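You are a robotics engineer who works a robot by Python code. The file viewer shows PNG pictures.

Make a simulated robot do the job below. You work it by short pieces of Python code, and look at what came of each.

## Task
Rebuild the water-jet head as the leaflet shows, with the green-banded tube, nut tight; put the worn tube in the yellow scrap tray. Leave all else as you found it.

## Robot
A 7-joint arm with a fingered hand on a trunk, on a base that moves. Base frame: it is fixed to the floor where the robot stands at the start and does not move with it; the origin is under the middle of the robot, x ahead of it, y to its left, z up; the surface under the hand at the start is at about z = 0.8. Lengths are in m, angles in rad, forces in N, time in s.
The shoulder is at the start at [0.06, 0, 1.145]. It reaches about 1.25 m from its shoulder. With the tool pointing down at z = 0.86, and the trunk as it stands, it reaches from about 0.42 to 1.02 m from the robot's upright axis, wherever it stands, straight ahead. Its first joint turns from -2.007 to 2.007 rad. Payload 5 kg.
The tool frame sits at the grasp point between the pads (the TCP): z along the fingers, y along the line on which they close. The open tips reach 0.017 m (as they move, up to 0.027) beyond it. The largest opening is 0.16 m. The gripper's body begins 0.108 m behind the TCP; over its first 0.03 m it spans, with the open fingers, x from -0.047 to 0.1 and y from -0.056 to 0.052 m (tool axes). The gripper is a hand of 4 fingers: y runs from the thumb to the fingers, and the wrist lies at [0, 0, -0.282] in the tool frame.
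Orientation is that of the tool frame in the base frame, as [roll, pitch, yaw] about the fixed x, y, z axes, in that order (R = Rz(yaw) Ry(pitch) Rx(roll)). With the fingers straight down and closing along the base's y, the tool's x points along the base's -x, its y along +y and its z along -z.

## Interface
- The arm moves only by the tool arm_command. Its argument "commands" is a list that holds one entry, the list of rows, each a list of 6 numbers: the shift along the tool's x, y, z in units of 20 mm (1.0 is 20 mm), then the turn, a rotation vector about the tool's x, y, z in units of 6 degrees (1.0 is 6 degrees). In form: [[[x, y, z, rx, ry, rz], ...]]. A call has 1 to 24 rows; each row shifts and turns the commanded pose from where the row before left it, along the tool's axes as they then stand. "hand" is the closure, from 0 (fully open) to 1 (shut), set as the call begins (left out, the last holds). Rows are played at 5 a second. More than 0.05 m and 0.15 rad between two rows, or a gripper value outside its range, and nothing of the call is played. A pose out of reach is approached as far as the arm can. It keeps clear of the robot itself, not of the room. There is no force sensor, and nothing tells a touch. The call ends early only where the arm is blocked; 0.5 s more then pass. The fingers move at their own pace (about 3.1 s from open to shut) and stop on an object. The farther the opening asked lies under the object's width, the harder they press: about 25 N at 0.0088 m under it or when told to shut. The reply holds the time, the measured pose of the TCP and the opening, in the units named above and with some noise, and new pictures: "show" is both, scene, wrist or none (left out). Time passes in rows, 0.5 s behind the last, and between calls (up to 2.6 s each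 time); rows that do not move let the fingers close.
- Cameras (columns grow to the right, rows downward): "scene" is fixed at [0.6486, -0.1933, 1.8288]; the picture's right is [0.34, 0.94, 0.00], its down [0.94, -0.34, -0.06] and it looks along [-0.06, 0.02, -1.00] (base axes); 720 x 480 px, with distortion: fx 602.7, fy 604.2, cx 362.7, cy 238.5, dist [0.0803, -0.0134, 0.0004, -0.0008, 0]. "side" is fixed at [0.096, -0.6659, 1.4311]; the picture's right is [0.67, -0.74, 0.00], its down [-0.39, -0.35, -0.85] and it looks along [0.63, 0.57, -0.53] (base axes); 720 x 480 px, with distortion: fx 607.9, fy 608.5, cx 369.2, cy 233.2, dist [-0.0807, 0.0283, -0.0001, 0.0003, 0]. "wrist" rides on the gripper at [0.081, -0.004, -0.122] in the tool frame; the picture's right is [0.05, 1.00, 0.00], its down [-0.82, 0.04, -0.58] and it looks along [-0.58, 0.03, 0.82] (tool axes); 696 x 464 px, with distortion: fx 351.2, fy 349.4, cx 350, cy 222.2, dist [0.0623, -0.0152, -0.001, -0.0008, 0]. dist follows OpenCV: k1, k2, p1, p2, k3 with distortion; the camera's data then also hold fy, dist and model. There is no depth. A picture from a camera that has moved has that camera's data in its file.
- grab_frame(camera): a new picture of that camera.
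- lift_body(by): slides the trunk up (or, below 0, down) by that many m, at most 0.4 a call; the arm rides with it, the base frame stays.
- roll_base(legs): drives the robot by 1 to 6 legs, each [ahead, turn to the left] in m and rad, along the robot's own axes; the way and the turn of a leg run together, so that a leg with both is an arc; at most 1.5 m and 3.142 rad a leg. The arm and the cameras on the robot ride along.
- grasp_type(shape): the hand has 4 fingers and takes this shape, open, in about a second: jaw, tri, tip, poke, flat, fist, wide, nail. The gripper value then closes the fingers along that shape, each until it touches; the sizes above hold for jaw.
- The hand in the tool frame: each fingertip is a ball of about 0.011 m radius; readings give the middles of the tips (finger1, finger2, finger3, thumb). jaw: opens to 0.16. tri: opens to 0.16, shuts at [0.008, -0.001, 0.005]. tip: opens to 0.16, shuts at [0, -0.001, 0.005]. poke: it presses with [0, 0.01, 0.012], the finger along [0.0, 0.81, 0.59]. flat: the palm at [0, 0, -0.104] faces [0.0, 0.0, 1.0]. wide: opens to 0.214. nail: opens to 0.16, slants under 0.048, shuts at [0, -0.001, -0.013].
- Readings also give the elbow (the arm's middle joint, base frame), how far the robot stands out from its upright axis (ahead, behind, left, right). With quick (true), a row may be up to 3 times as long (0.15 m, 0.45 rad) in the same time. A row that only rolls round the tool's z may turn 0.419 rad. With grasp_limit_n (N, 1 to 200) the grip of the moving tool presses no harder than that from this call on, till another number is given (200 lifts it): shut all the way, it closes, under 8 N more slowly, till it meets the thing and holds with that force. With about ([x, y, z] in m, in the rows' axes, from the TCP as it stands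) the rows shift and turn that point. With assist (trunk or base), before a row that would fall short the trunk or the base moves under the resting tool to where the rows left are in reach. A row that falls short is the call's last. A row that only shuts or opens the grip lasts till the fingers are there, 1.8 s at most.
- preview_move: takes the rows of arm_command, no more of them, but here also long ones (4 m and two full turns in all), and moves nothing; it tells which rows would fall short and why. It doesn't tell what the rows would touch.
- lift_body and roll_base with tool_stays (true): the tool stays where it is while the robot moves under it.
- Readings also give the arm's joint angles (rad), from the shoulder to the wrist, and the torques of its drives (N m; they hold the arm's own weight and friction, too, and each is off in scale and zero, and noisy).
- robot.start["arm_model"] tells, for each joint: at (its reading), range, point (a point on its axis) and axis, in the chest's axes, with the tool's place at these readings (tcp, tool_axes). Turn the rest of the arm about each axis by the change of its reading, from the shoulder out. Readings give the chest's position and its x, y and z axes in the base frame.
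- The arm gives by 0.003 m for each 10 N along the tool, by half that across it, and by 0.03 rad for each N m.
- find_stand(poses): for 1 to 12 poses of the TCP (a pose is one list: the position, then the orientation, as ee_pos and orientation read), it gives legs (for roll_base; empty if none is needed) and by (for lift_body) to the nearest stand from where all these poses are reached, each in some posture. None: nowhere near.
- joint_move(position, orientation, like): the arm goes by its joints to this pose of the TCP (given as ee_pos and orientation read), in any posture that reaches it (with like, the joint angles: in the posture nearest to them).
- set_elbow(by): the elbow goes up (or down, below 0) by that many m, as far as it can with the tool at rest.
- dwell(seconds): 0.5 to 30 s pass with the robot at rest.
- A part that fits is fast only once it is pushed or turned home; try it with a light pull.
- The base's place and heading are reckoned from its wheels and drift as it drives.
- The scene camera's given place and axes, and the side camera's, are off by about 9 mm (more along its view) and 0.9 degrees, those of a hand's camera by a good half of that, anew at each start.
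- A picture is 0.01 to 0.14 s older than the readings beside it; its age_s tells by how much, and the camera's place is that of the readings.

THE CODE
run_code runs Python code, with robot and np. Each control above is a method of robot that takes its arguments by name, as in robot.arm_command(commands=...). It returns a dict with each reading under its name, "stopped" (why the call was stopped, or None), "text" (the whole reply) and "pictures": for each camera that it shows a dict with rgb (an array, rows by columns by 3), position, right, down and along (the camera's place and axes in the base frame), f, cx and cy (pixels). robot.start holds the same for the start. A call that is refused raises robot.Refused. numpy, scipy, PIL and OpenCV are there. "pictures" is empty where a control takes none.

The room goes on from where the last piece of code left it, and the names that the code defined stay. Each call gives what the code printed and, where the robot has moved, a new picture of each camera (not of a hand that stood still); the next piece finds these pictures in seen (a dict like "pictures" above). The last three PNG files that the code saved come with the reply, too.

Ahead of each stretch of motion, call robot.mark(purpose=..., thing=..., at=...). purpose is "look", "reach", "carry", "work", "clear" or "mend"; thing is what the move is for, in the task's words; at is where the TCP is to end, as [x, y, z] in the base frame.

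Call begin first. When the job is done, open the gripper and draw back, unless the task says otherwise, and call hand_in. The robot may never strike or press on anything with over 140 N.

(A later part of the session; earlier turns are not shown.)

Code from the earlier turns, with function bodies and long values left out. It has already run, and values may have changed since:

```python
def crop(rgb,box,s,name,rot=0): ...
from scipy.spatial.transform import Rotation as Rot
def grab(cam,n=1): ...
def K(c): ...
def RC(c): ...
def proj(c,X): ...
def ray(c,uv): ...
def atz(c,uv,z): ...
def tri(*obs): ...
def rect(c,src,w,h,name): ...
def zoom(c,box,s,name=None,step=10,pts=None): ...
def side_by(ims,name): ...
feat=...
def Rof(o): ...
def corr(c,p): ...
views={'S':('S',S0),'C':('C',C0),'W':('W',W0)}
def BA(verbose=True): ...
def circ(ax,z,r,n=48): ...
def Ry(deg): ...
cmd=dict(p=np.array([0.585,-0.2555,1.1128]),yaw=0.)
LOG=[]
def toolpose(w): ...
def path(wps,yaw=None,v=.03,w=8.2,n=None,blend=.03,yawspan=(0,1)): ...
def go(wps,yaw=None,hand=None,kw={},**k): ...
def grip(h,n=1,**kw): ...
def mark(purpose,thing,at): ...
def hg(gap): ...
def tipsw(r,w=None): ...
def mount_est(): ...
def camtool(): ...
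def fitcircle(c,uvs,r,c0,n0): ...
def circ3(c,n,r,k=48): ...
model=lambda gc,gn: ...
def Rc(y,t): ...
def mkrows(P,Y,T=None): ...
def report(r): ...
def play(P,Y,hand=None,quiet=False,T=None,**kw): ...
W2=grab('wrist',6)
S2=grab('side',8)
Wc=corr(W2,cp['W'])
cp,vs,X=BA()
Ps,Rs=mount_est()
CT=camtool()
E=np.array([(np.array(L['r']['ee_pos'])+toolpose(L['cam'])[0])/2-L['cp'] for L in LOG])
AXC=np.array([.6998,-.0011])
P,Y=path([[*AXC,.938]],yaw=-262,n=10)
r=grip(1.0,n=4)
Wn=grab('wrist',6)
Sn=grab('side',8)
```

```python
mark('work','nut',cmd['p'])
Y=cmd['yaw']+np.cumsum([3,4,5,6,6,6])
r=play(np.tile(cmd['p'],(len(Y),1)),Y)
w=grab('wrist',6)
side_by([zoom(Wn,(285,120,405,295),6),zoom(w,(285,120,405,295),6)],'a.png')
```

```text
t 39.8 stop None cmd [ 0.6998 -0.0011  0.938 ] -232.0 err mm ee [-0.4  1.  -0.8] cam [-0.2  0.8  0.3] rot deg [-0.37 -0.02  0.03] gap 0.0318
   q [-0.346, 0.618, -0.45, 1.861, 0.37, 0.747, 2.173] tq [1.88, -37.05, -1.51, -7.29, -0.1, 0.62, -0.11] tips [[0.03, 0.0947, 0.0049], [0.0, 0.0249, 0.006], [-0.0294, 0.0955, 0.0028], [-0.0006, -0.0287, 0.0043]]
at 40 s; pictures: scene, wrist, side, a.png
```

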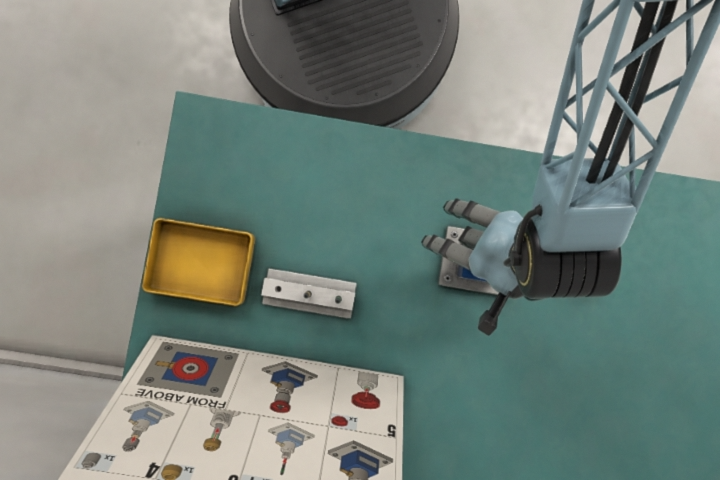

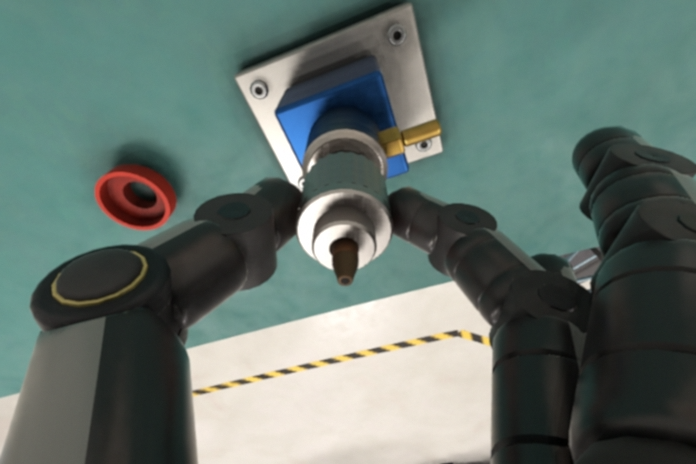

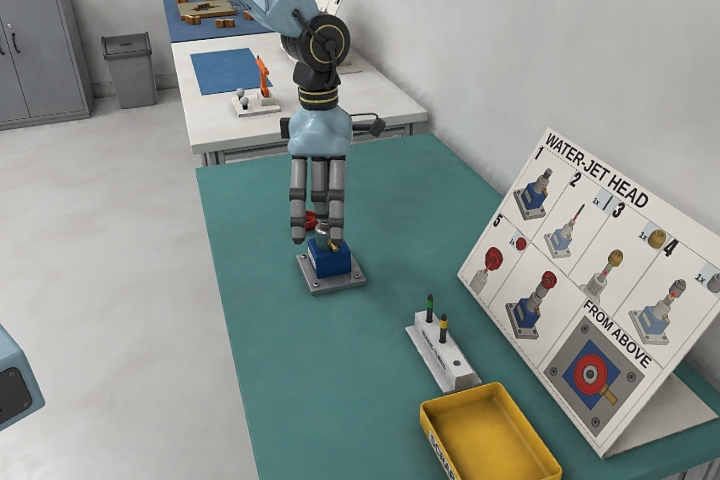

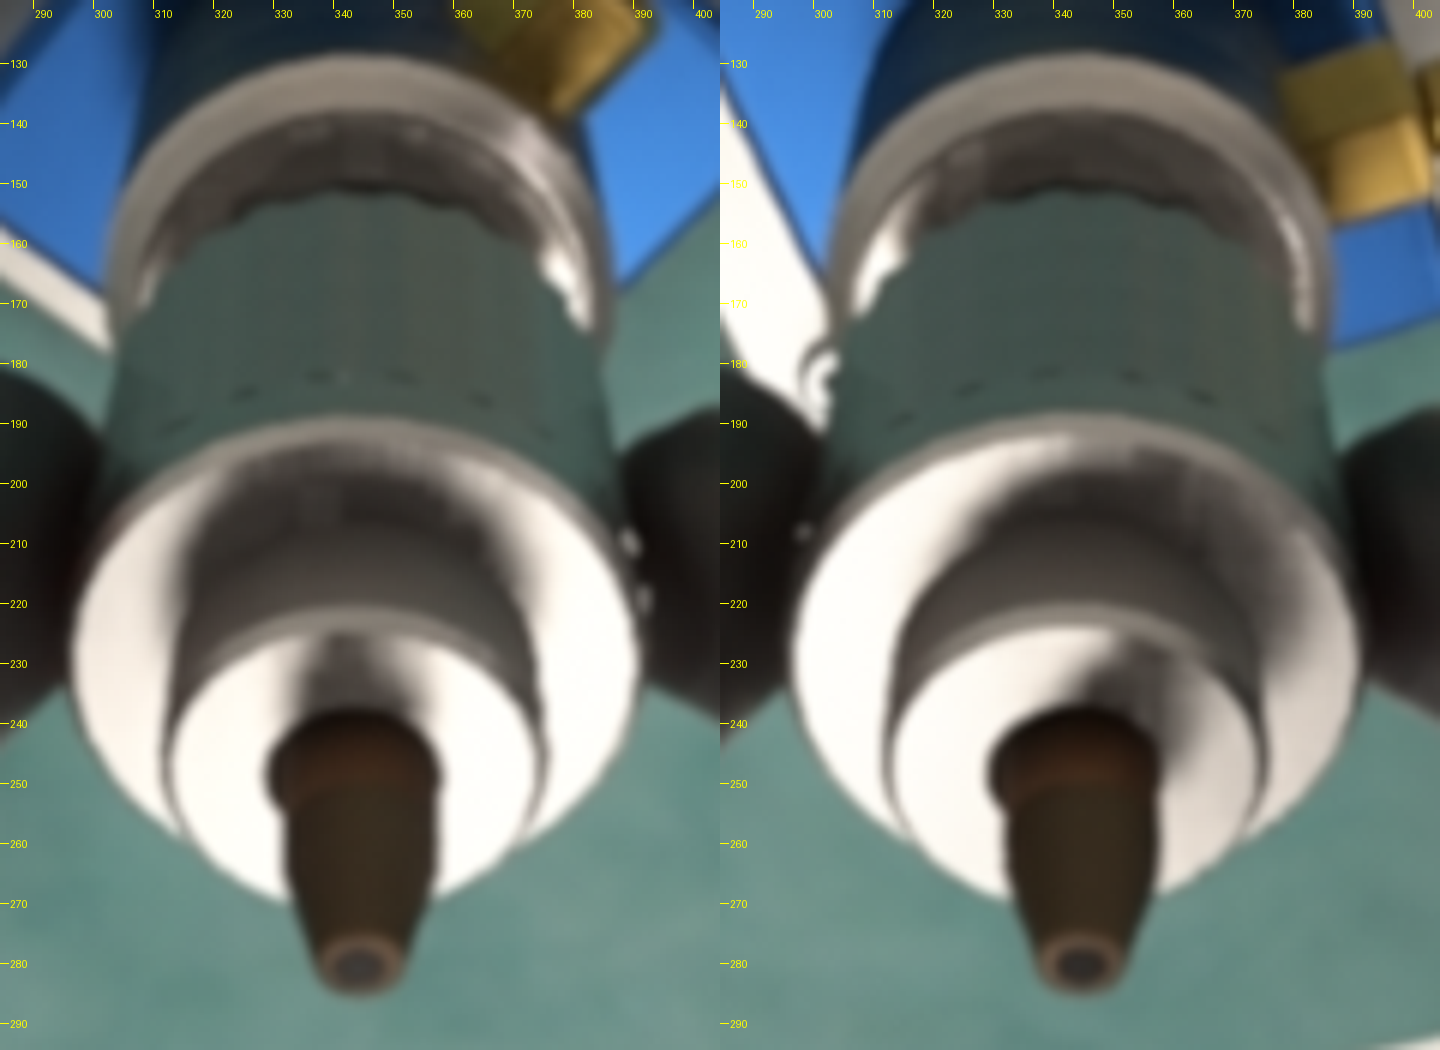

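```python
def twist(total,dz=0.,rate=18.,hand=None,**kw):
    sg=np.sign(total);a=abs(total)
    n=int(np.ceil((a-2*8-2*13)/rate));st=np.r_[8,13,np.full(n,(a-42)/n),13,8]
    Y=cmd['yaw']+sg*np.cumsum(st);P=np.tile(cmd['p'],(len(Y),1))
    P[:,2]+=dz/2;P[-1,2]+=dz/2
    return play(P,Y,hand=hand,**kw)
r=twist(294,dz=.002)
w=grab('wrist',6);s=grab('side',8)
side_by([zoom(Wn,(285,120,405,295),6),zoom(w,(285,120,405,295),6)],'a.png')
side_by([zoom(S2,(295,170,360,250),10),zoom(s,(295,170,360,250),10)],'b.png')
```

```text
t 43.7 stop None cmd [ 0.6998 -0.0011  0.94  ] 62.0 err mm ee [2.  0.8 0.1] cam [0.7 1.4 0.2] rot deg [0.2  0.16 0.26] gap 0.0318
   q [0.606, 0.735, 0.82, 1.859, -0.695, 0.866, -2.094] tq [3.69, -37.99, 10.47, -9.17, -0.44, 0.15, -0.16] tips [[0.03, 0.0947, 0.0049], [0.0, 0.0249, 0.006], [-0.0294, 0.0955, 0.0028], [-0.0001, -0.0279, 0.004]]
at 44 s; pictures: scene, wrist, side, a.png, b.png
```

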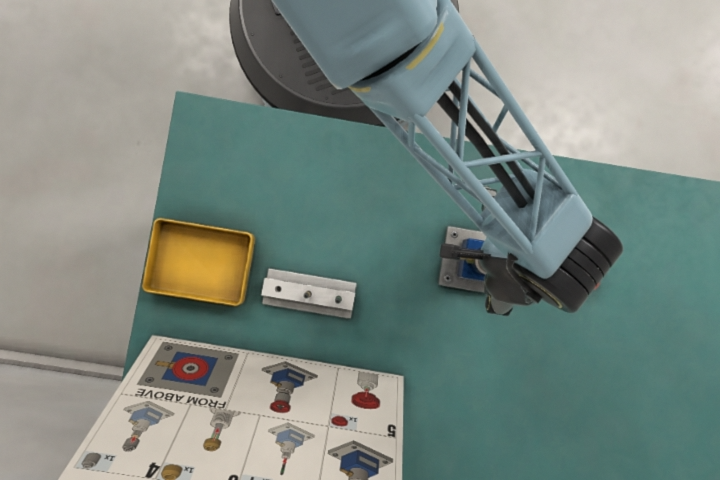

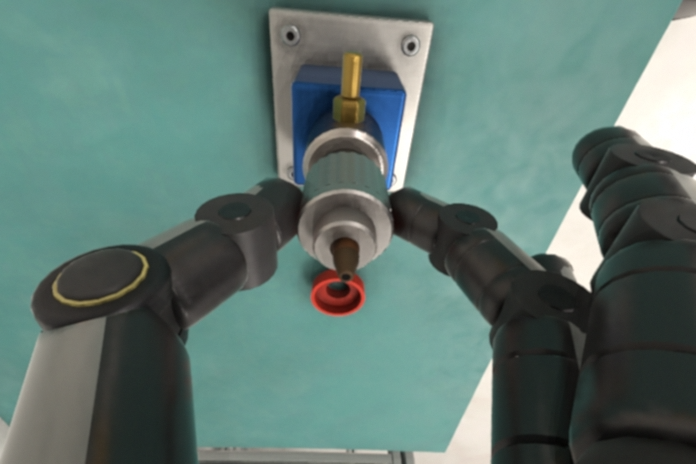

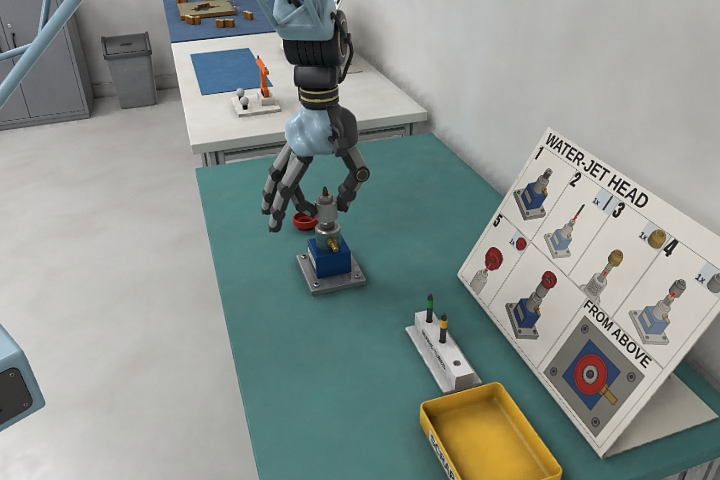

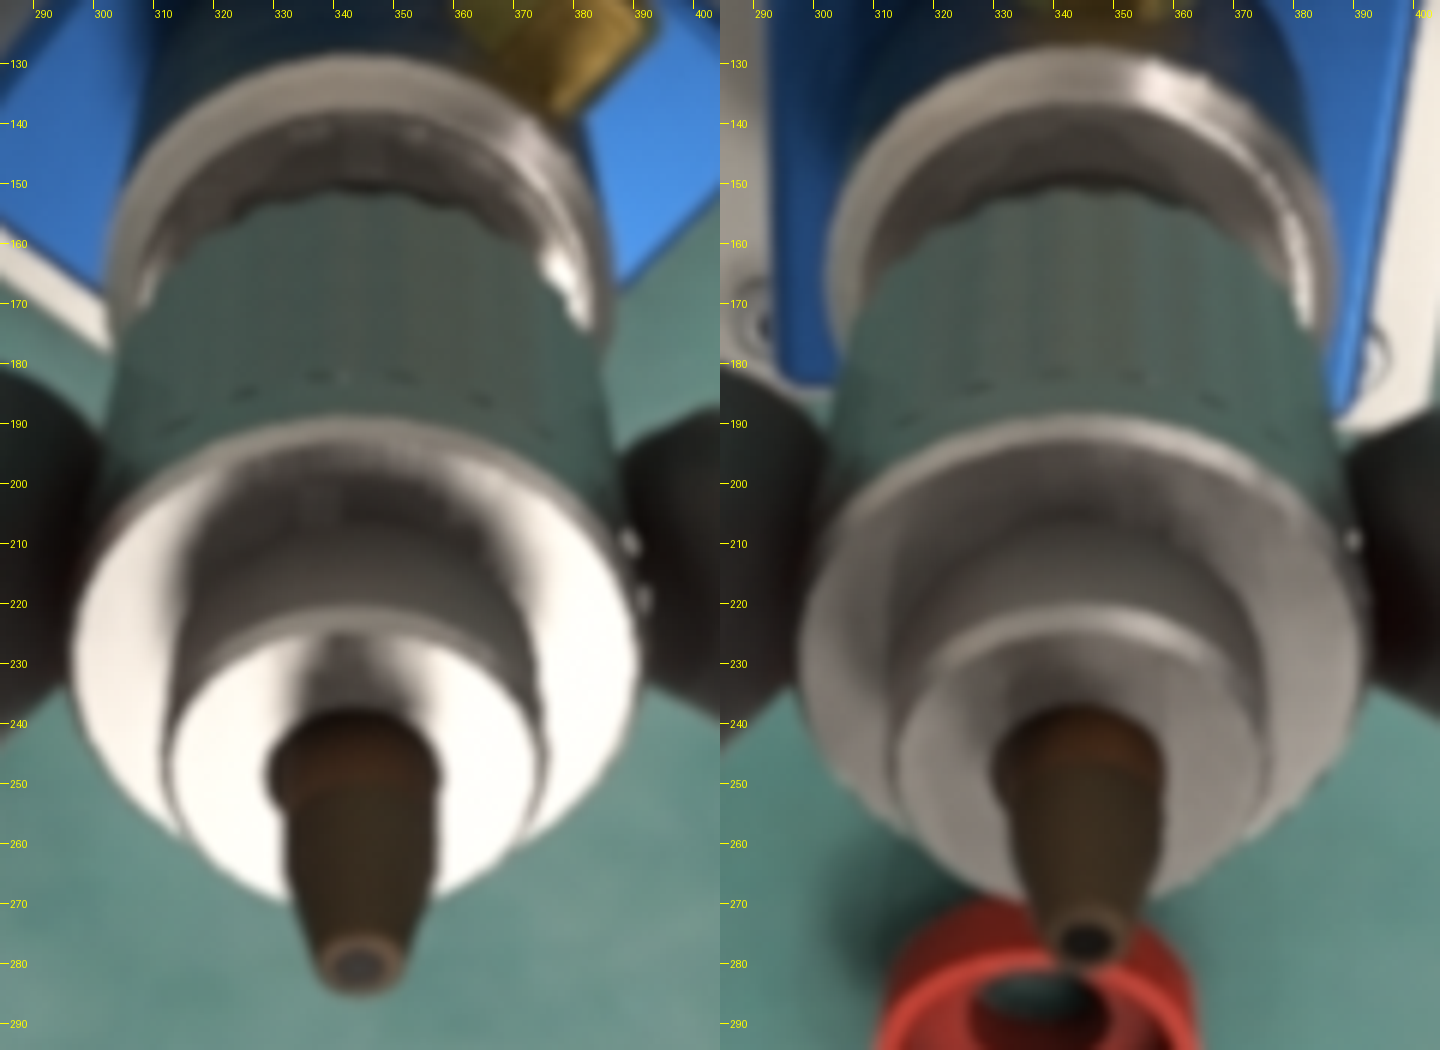

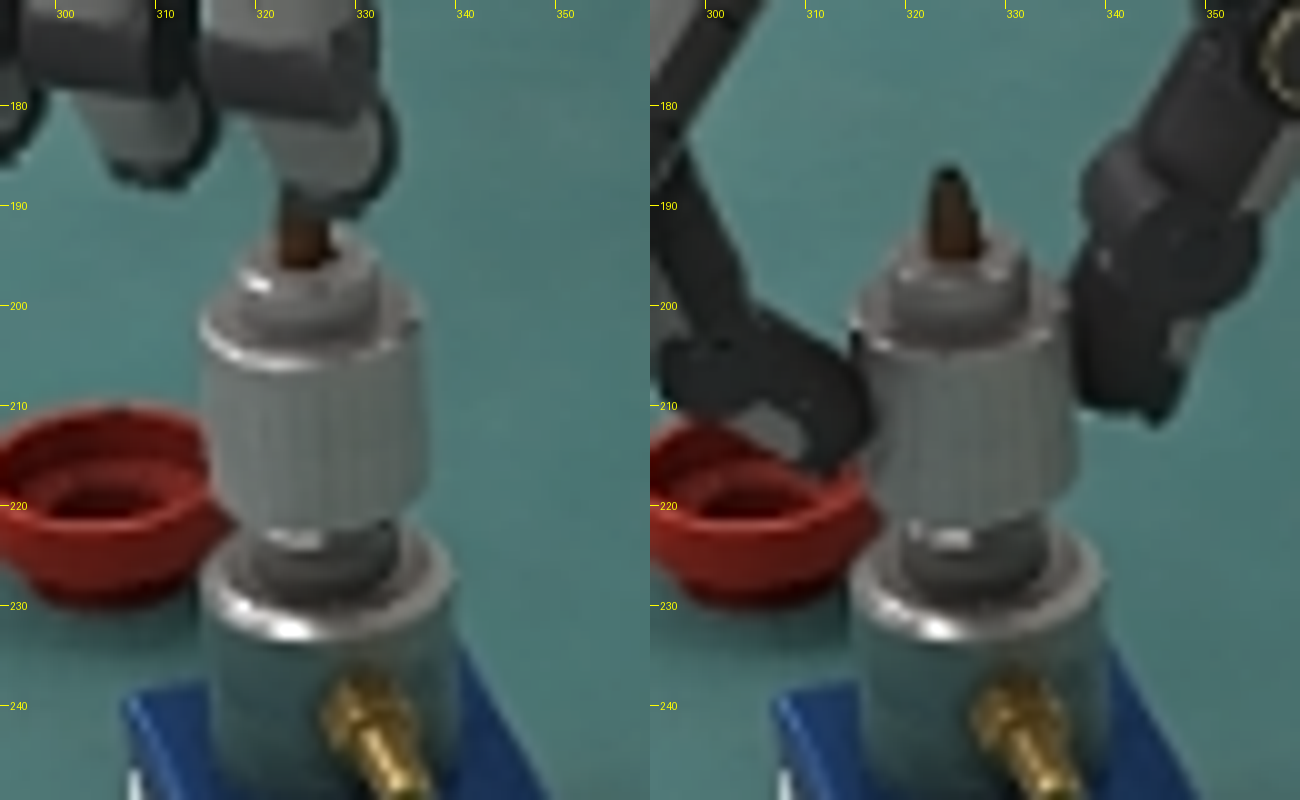

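```python
w1=w
Y=cmd['yaw']+np.cumsum([6,8,8,8,8,7]);P=cmd['p']+np.outer(np.cumsum([.0002,.0003,.0005,.0006,.0007,.0007]),[0,0,1])
r=play(P,Y)
w=grab('wrist',6);s=grab('side',8)
side_by([zoom(w1,(285,120,405,295),6),zoom(w,(285,120,405,295),6)],'a.png')
```

```text
t 45.2 stop None cmd [ 0.6998 -0.0011  0.943 ] 107.0 err mm ee [ 0.7  0.5 -1.9] cam [ 0.2  1.4 -2.1] rot deg [-0.2   0.25  0.26] gap 0.0317
   q [0.698, 0.817, 0.974, 1.857, -0.841, 0.949, -2.772] tq [3.23, -40.53, 14.95, -9.67, -0.17, -0.18, -0.09] tips [[0.03, 0.0947, 0.0049], [0.0, 0.0249, 0.006], [-0.0294, 0.0955, 0.0028], [-0.0001, -0.0279, 0.004]]
at 45 s; pictures: scene, wrist, side, a.png
```

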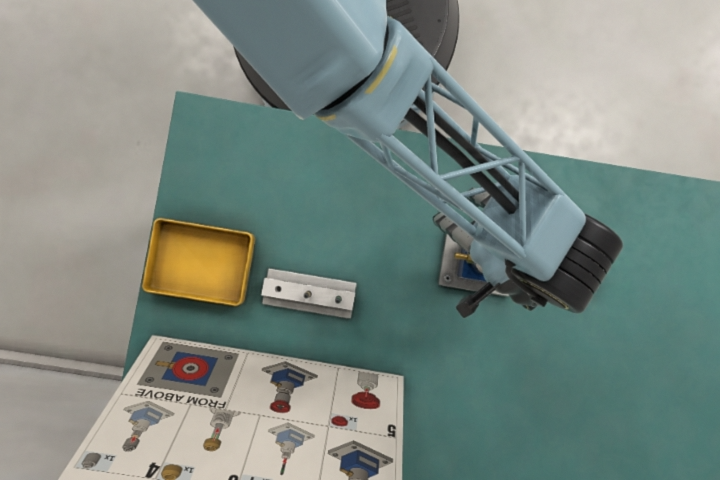

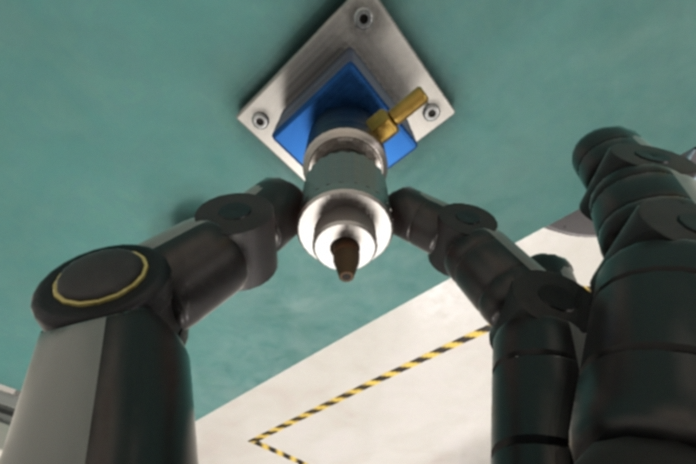

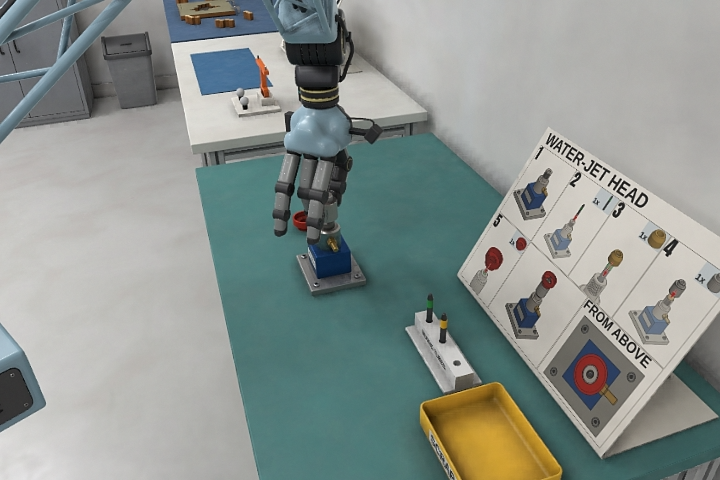

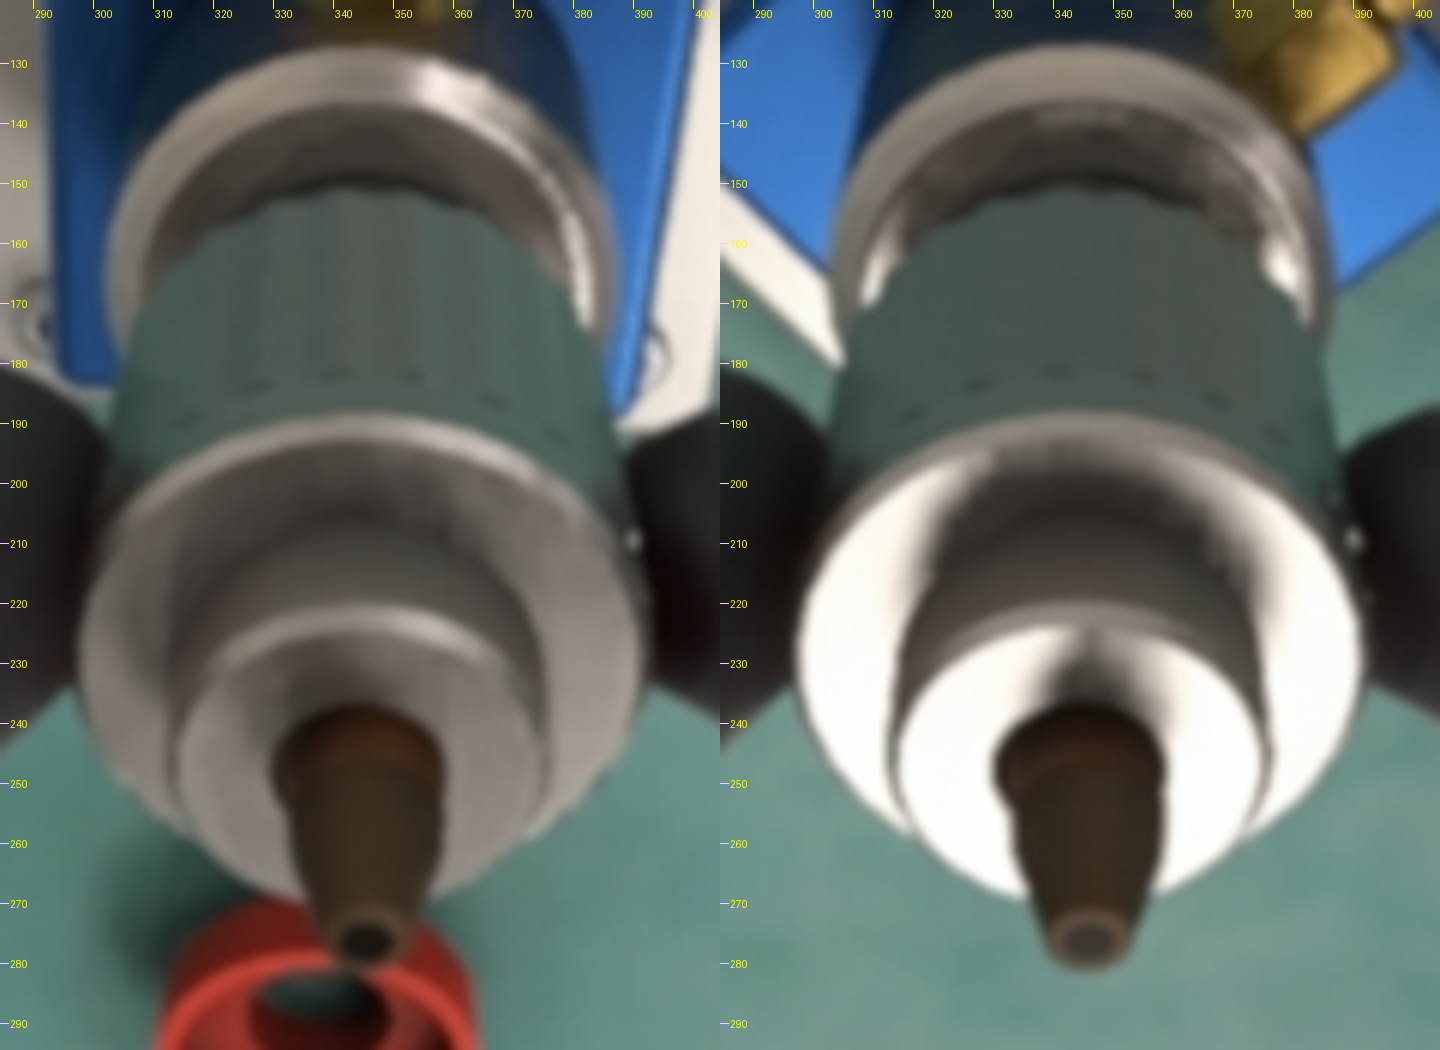

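```python
def rewind(to,z,gap=.054):
    total=to-cmd['yaw'];sg=np.sign(total);a=abs(total)
    n=int(np.ceil((a-46)/23));st=np.r_[0,8,15,np.full(n,(a-46)/n),15,8]
    Y=cmd['yaw']+sg*np.cumsum(st);P=np.tile(cmd['p'],(len(Y),1));P[1:,2]=z
    return play(P,Y,hand=hg(gap))
r=rewind(-255,.940)
r=grip(1.0,n=2)
w2=grab('wrist',6)
r=twist(200,dz=.003)
w=grab('wrist',6);s=grab('side',8)
side_by([zoom(w2,(285,120,405,295),6),zoom(w,(285,120,405,295),6)],'a.png')
```

```text
t 50.6 stop None cmd [ 0.6998 -0.0011  0.94  ] -255.0 err mm ee [0.2 0.6 1. ] cam [0.1 1.9 1.6] rot deg [ 0.21 -0.01 -0.31] gap 0.0539
   q [-0.412, 0.634, -0.543, 1.859, 0.457, 0.775, 2.506] tq [2.57, -36.84, -3.45, -8.49, -0.12, -0.06, -0.11] tips [[0.0291, 0.1229, -0.0124], [-0.0003, 0.0386, 0.006], [-0.0302, 0.1235, -0.0144], [0.0006, -0.0393, 0.0037]]
t 53.3 stop None cmd [ 0.6998 -0.0011  0.94  ] -255.0 err mm ee [0.4 0.7 0.6] cam [0.6 1.7 0.2] rot deg [0.17 0.18 0.12] gap 0.0332
   q [-0.41, 0.635, -0.541, 1.859, 0.456, 0.777, 2.501] tq [3.91, -38.48, -5.45, -9.28, -0.44, -0.14, -0.07] tips [[0.0305, 0.0978, 0.0034], [-0.0004, 0.0255, 0.0058], [-0.0298, 0.0979, 0.0035], [0.0, -0.0289, 0.0041]]
t 56.3 stop None cmd [ 0.6998 -0.0011  0.943 ] -55.0 err mm ee [ 0.7  1.2 -1.3] cam [ 1.4  1.7 -0.9] rot deg [-0.05 -0.29  0.19] gap 0.0316
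   q [0.257, 0.588, 0.332, 1.864, -0.276, 0.73, -0.384] tq [5.25, -40.95, 3.47, -10.25, -0.41, 0.94, -0.17] tips [[0.0298, 0.0953, 0.0033], [0.0, 0.0261, 0.0059], [-0.0297, 0.0973, 0.0039], [-0.0003, -0.0276, 0.0033]]
at 56 s; pictures: scene, wrist, side, a.png
```

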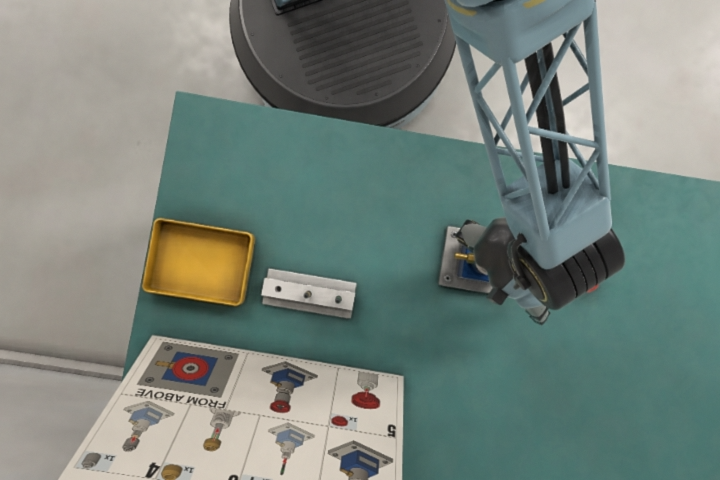

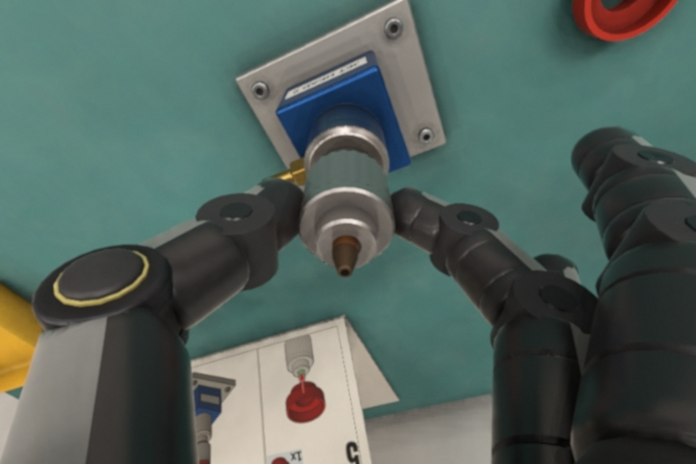

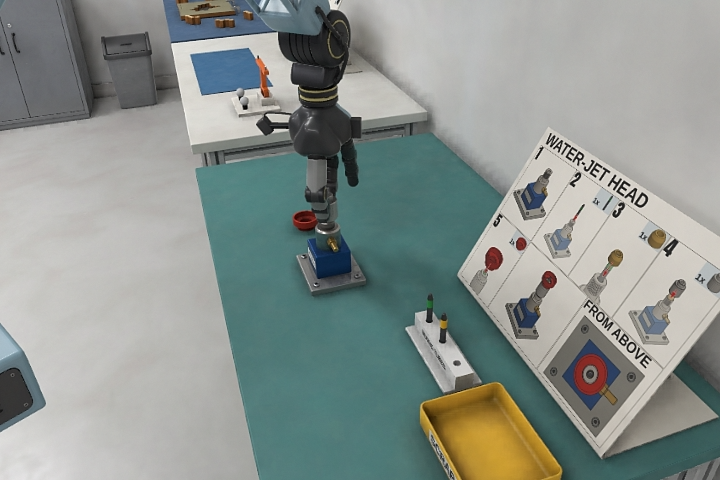

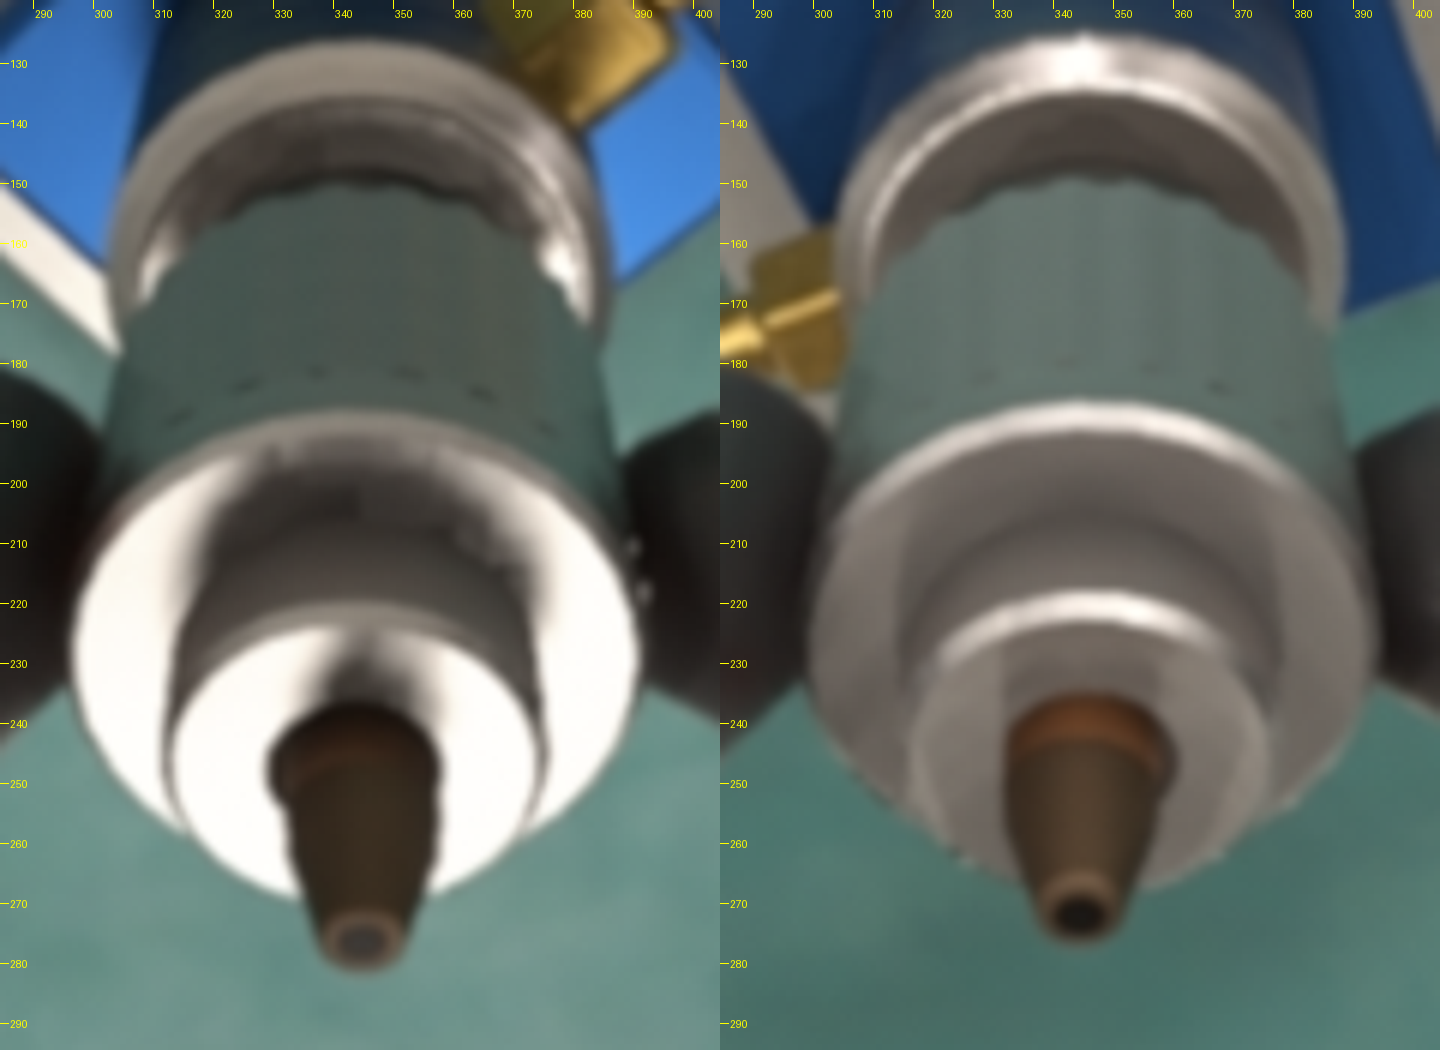

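```python
w2=w
r=twist(160,dz=.002)
w=grab('wrist',6);s=grab('side',8)
side_by([zoom(w2,(285,120,405,295),6),zoom(w,(285,120,405,295),6)],'a.png')
```

```text
t 59.0 stop None cmd [ 0.6998 -0.0011  0.945 ] 105.0 err mm ee [-0.3  1.2 -1.3] cam [ 0.2  0.9 -2.2] rot deg [-0.05 -0.03  0.12] gap 0.0303
   q [0.698, 0.808, 0.972, 1.862, -0.833, 0.942, -2.738] tq [4.99, -39.99, 12.52, -9.34, -0.54, 1.28, -0.19] tips [[0.0298, 0.0953, 0.0033], [0.0, 0.0245, 0.0058], [-0.0297, 0.0973, 0.0039], [0.0, -0.0291, 0.0049]]
at 59 s; pictures: scene, wrist, side, a.png
```

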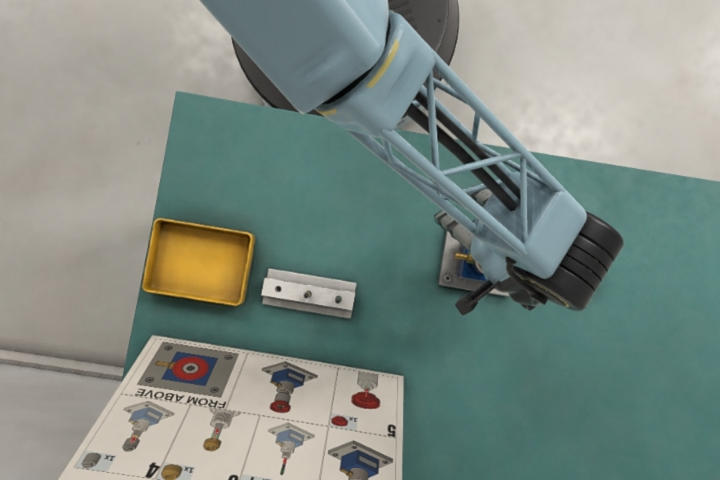

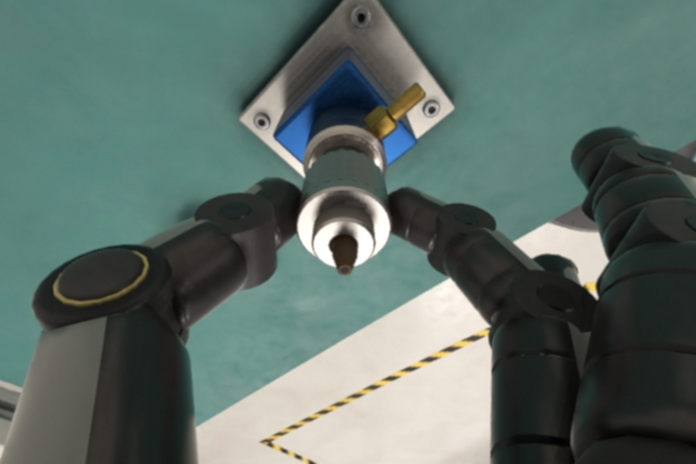

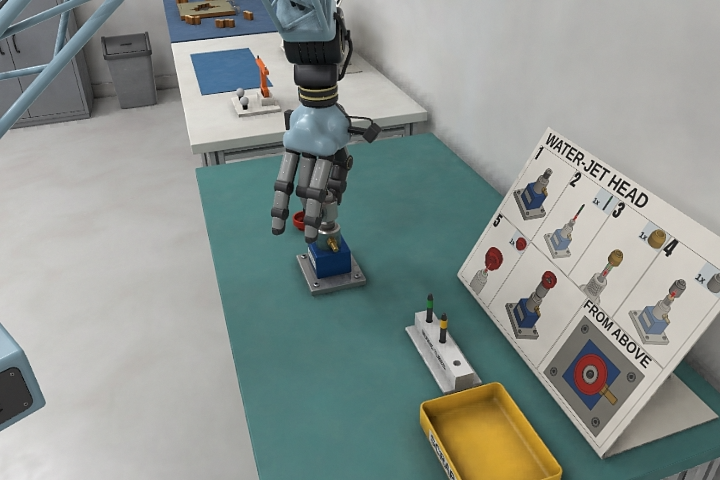

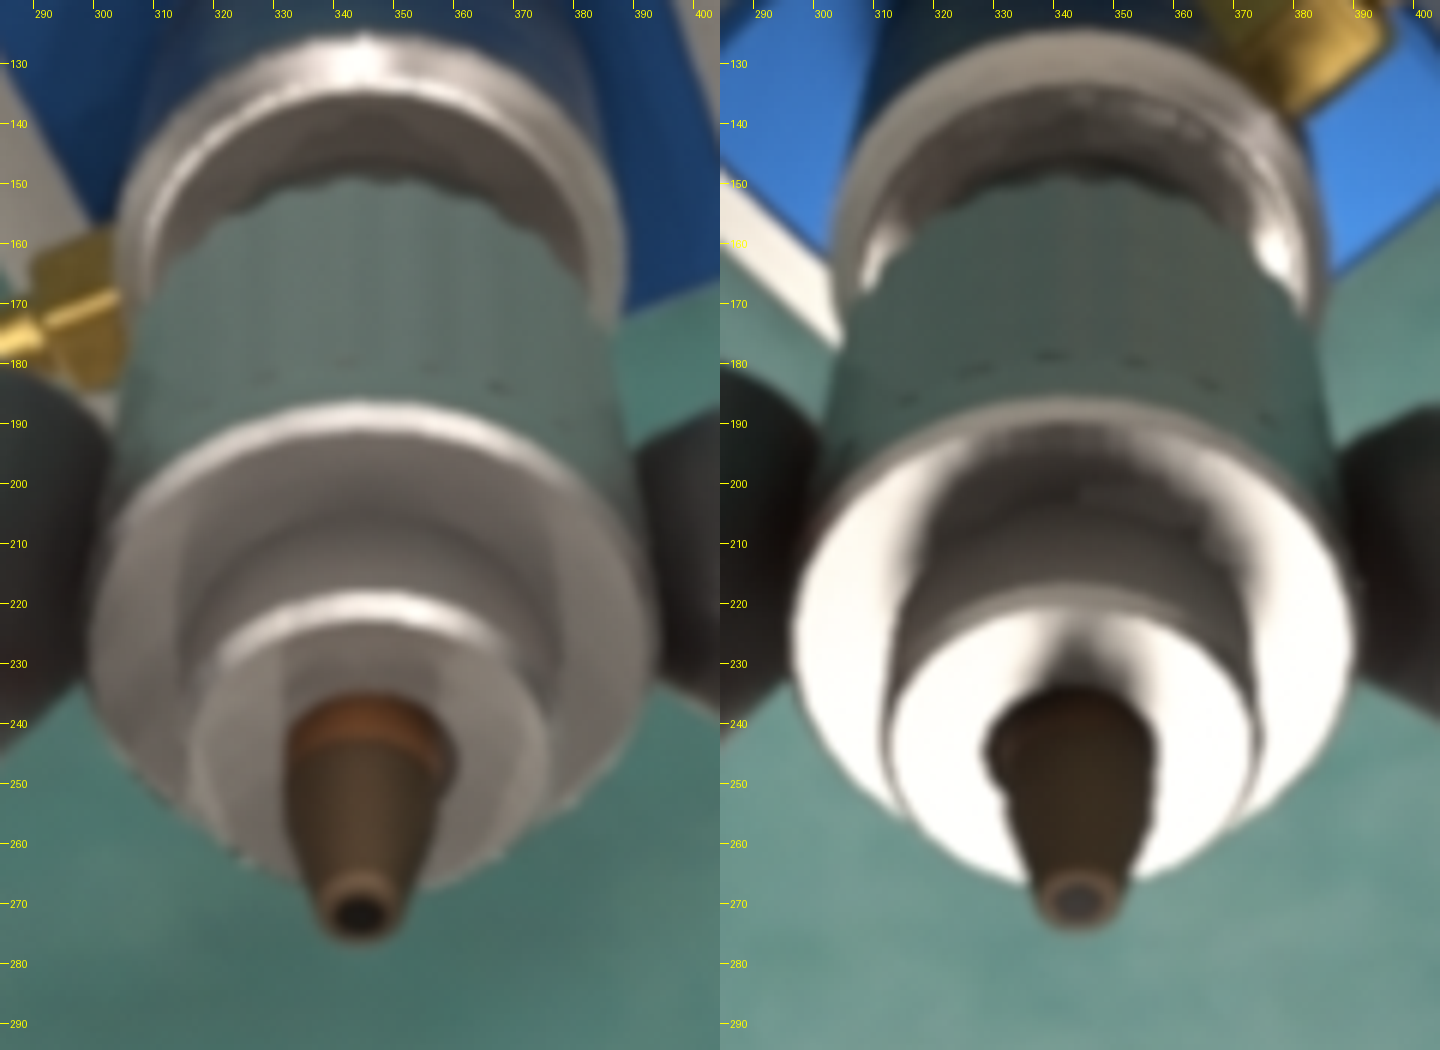

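```python
r=rewind(-255,.942)
r=grip(1.0,n=2)
w2=grab('wrist',6)
r=twist(220,dz=.0035)
w=grab('wrist',6);s=grab('side',8)
side_by([zoom(w2,(285,120,405,295),6),zoom(w,(285,120,405,295),6)],'a.png')
```

```text
t 64.4 stop None cmd [ 0.6998 -0.0011  0.942 ] -255.0 err mm ee [-0.4  0.6  1.5] cam [0.2 2.  1.4] rot deg [0.17 0.08 0.12] gap 0.0552
   q [-0.407, 0.627, -0.536, 1.859, 0.447, 0.778, 2.506] tq [2.82, -36.58, -3.32, -8.26, -0.12, -0.17, -0.15] tips [[0.0304, 0.1213, -0.0128], [-0.0006, 0.0373, 0.0063], [-0.0304, 0.1219, -0.0121], [-0.0001, -0.0404, 0.005]]
t 66.5 stop None cmd [ 0.6998 -0.0011  0.942 ] -255.0 err mm ee [-0.2  0.5  1.1] cam [-0.5  2.6  1.2] rot deg [0.22 0.18 0.47] gap 0.033
   q [-0.405, 0.628, -0.534, 1.857, 0.445, 0.78, 2.503] tq [2.53, -36.73, -3.42, -9.93, -0.02, -0.09, -0.04] tips [[0.0302, 0.1053, -0.0007], [0.0005, 0.0242, 0.0059], [-0.0296, 0.106, -0.0006], [-0.0001, -0.0288, 0.0034]]
t 69.9 stop None cmd [ 0.6998 -0.0011  0.9455] -35.0 err mm ee [-0.6  1.7 -0.1] cam [-0.1  0.9 -0.2] rot deg [ 0.07 -0.06  0.46] gap 0.0319
   q [0.316, 0.599, 0.41, 1.859, -0.333, 0.75, -0.691] tq [3.96, -40.54, 4.84, -8.36, -0.25, 0.53, -0.13] tips [[0.0298, 0.0951, 0.0043], [-0.0003, 0.0248, 0.0063], [-0.0296, 0.0941, 0.0045], [0.0005, -0.0282, 0.0028]]
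at 70 s; pictures: scene, wrist, side, a.png
```

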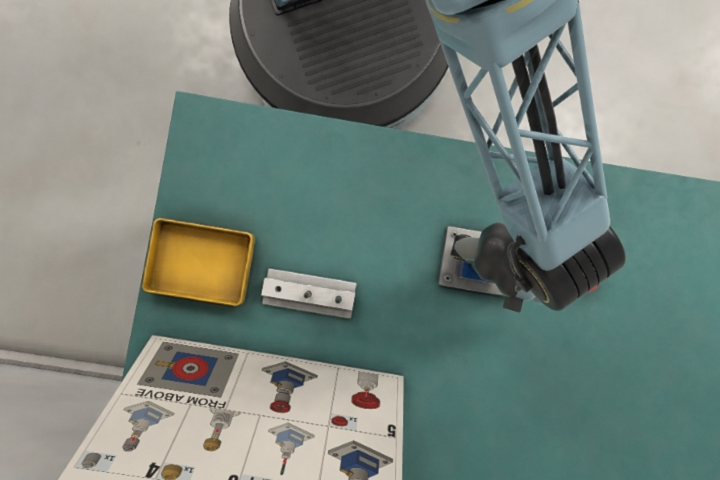

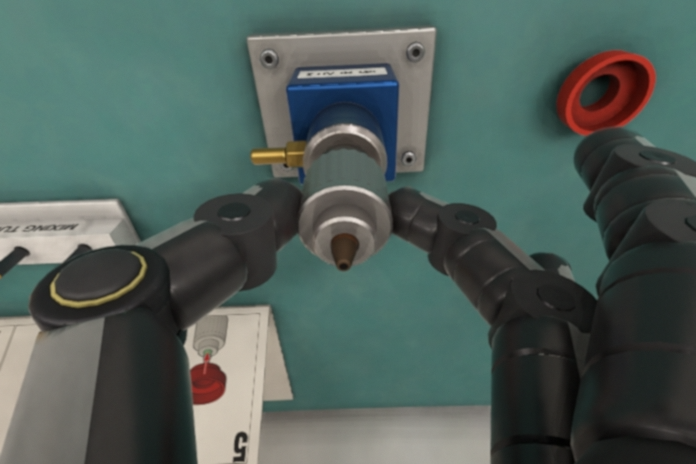

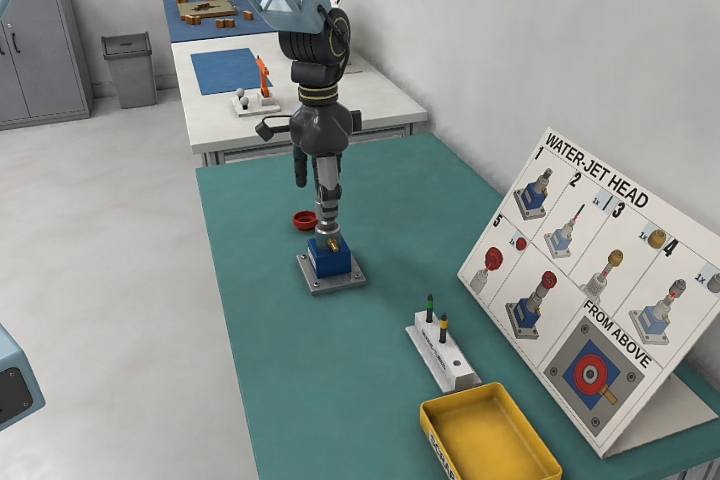

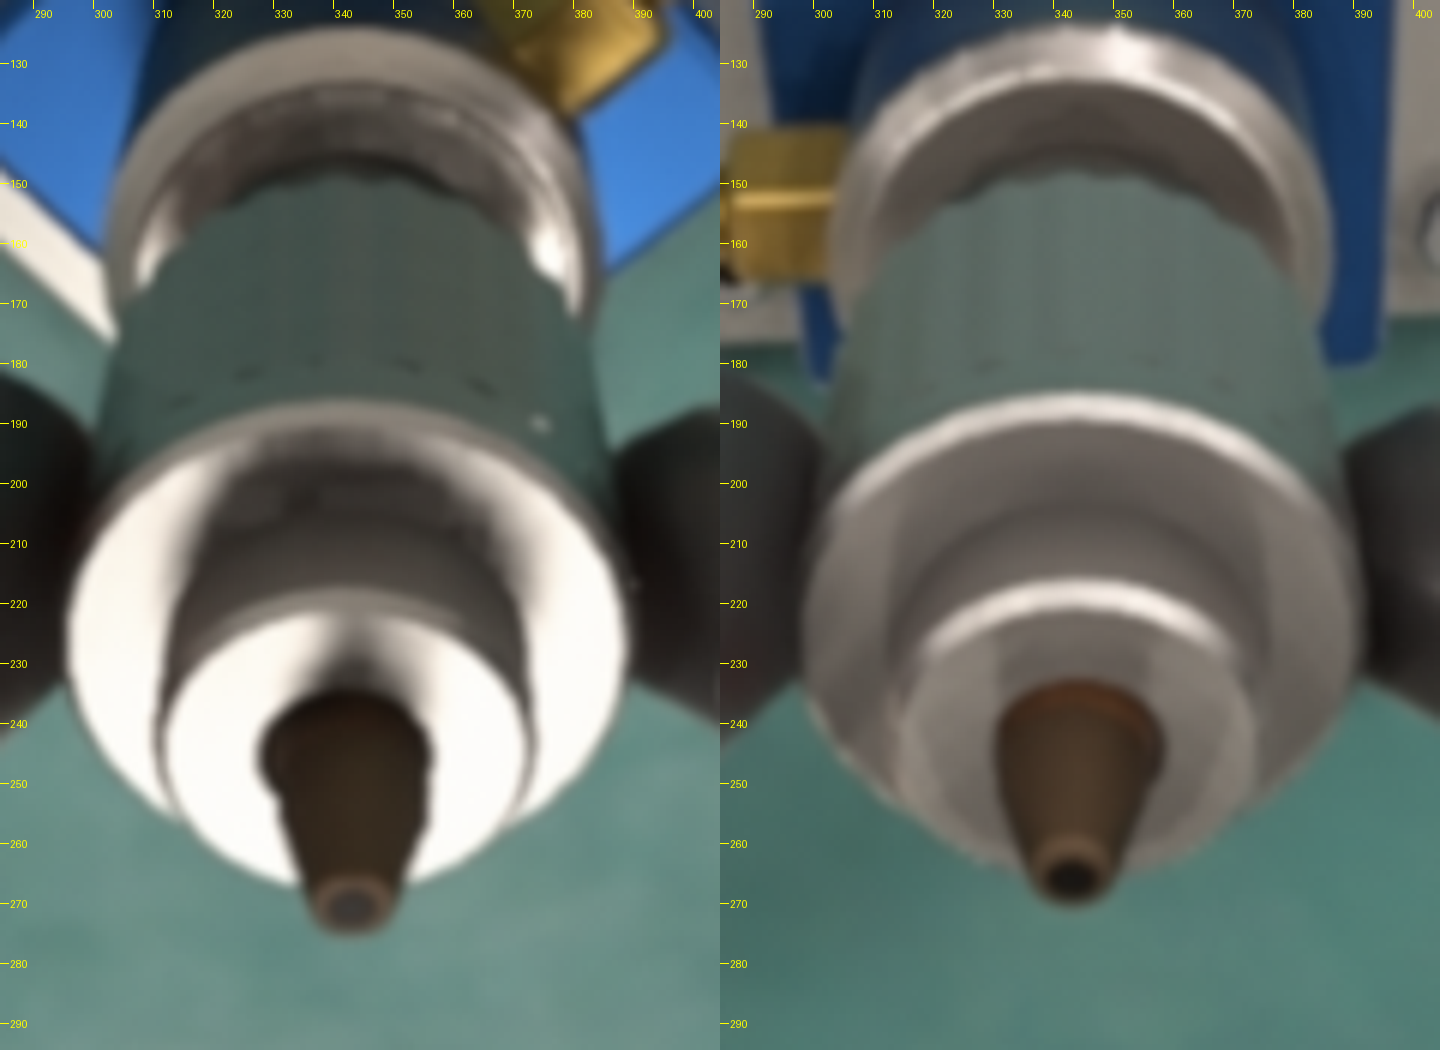

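```python
w2=w
st=np.array([5,8,8,8,8,8,8,7]);Y=cmd['yaw']+np.cumsum(st);P=cmd['p']+np.outer(np.cumsum(st)/60*.003,[0,0,1])
r=play(P,Y)
w=grab('wrist',6);s=grab('side',8)
side_by([zoom(w2,(285,120,405,295),6),zoom(w,(285,120,405,295),6)],'a.png')
```

```text
t 71.9 stop None cmd [ 0.6998 -0.0011  0.9485] 25.0 err mm ee [ 0.9  0.4 -2.6] cam [ 0.1  2.2 -3.3] rot deg [0.21 0.3  0.31] gap 0.0309
   q [0.506, 0.665, 0.67, 1.857, -0.546, 0.817, -1.564] tq [4.94, -43.28, 9.13, -12.52, -0.69, 0.47, -0.19] tips [[0.0298, 0.0951, 0.0043], [-0.0003, 0.0248, 0.0063], [-0.0296, 0.0941, 0.0045], [-0.0001, -0.029, 0.0044]]
at 72 s; pictures: scene, wrist, side, a.png
```

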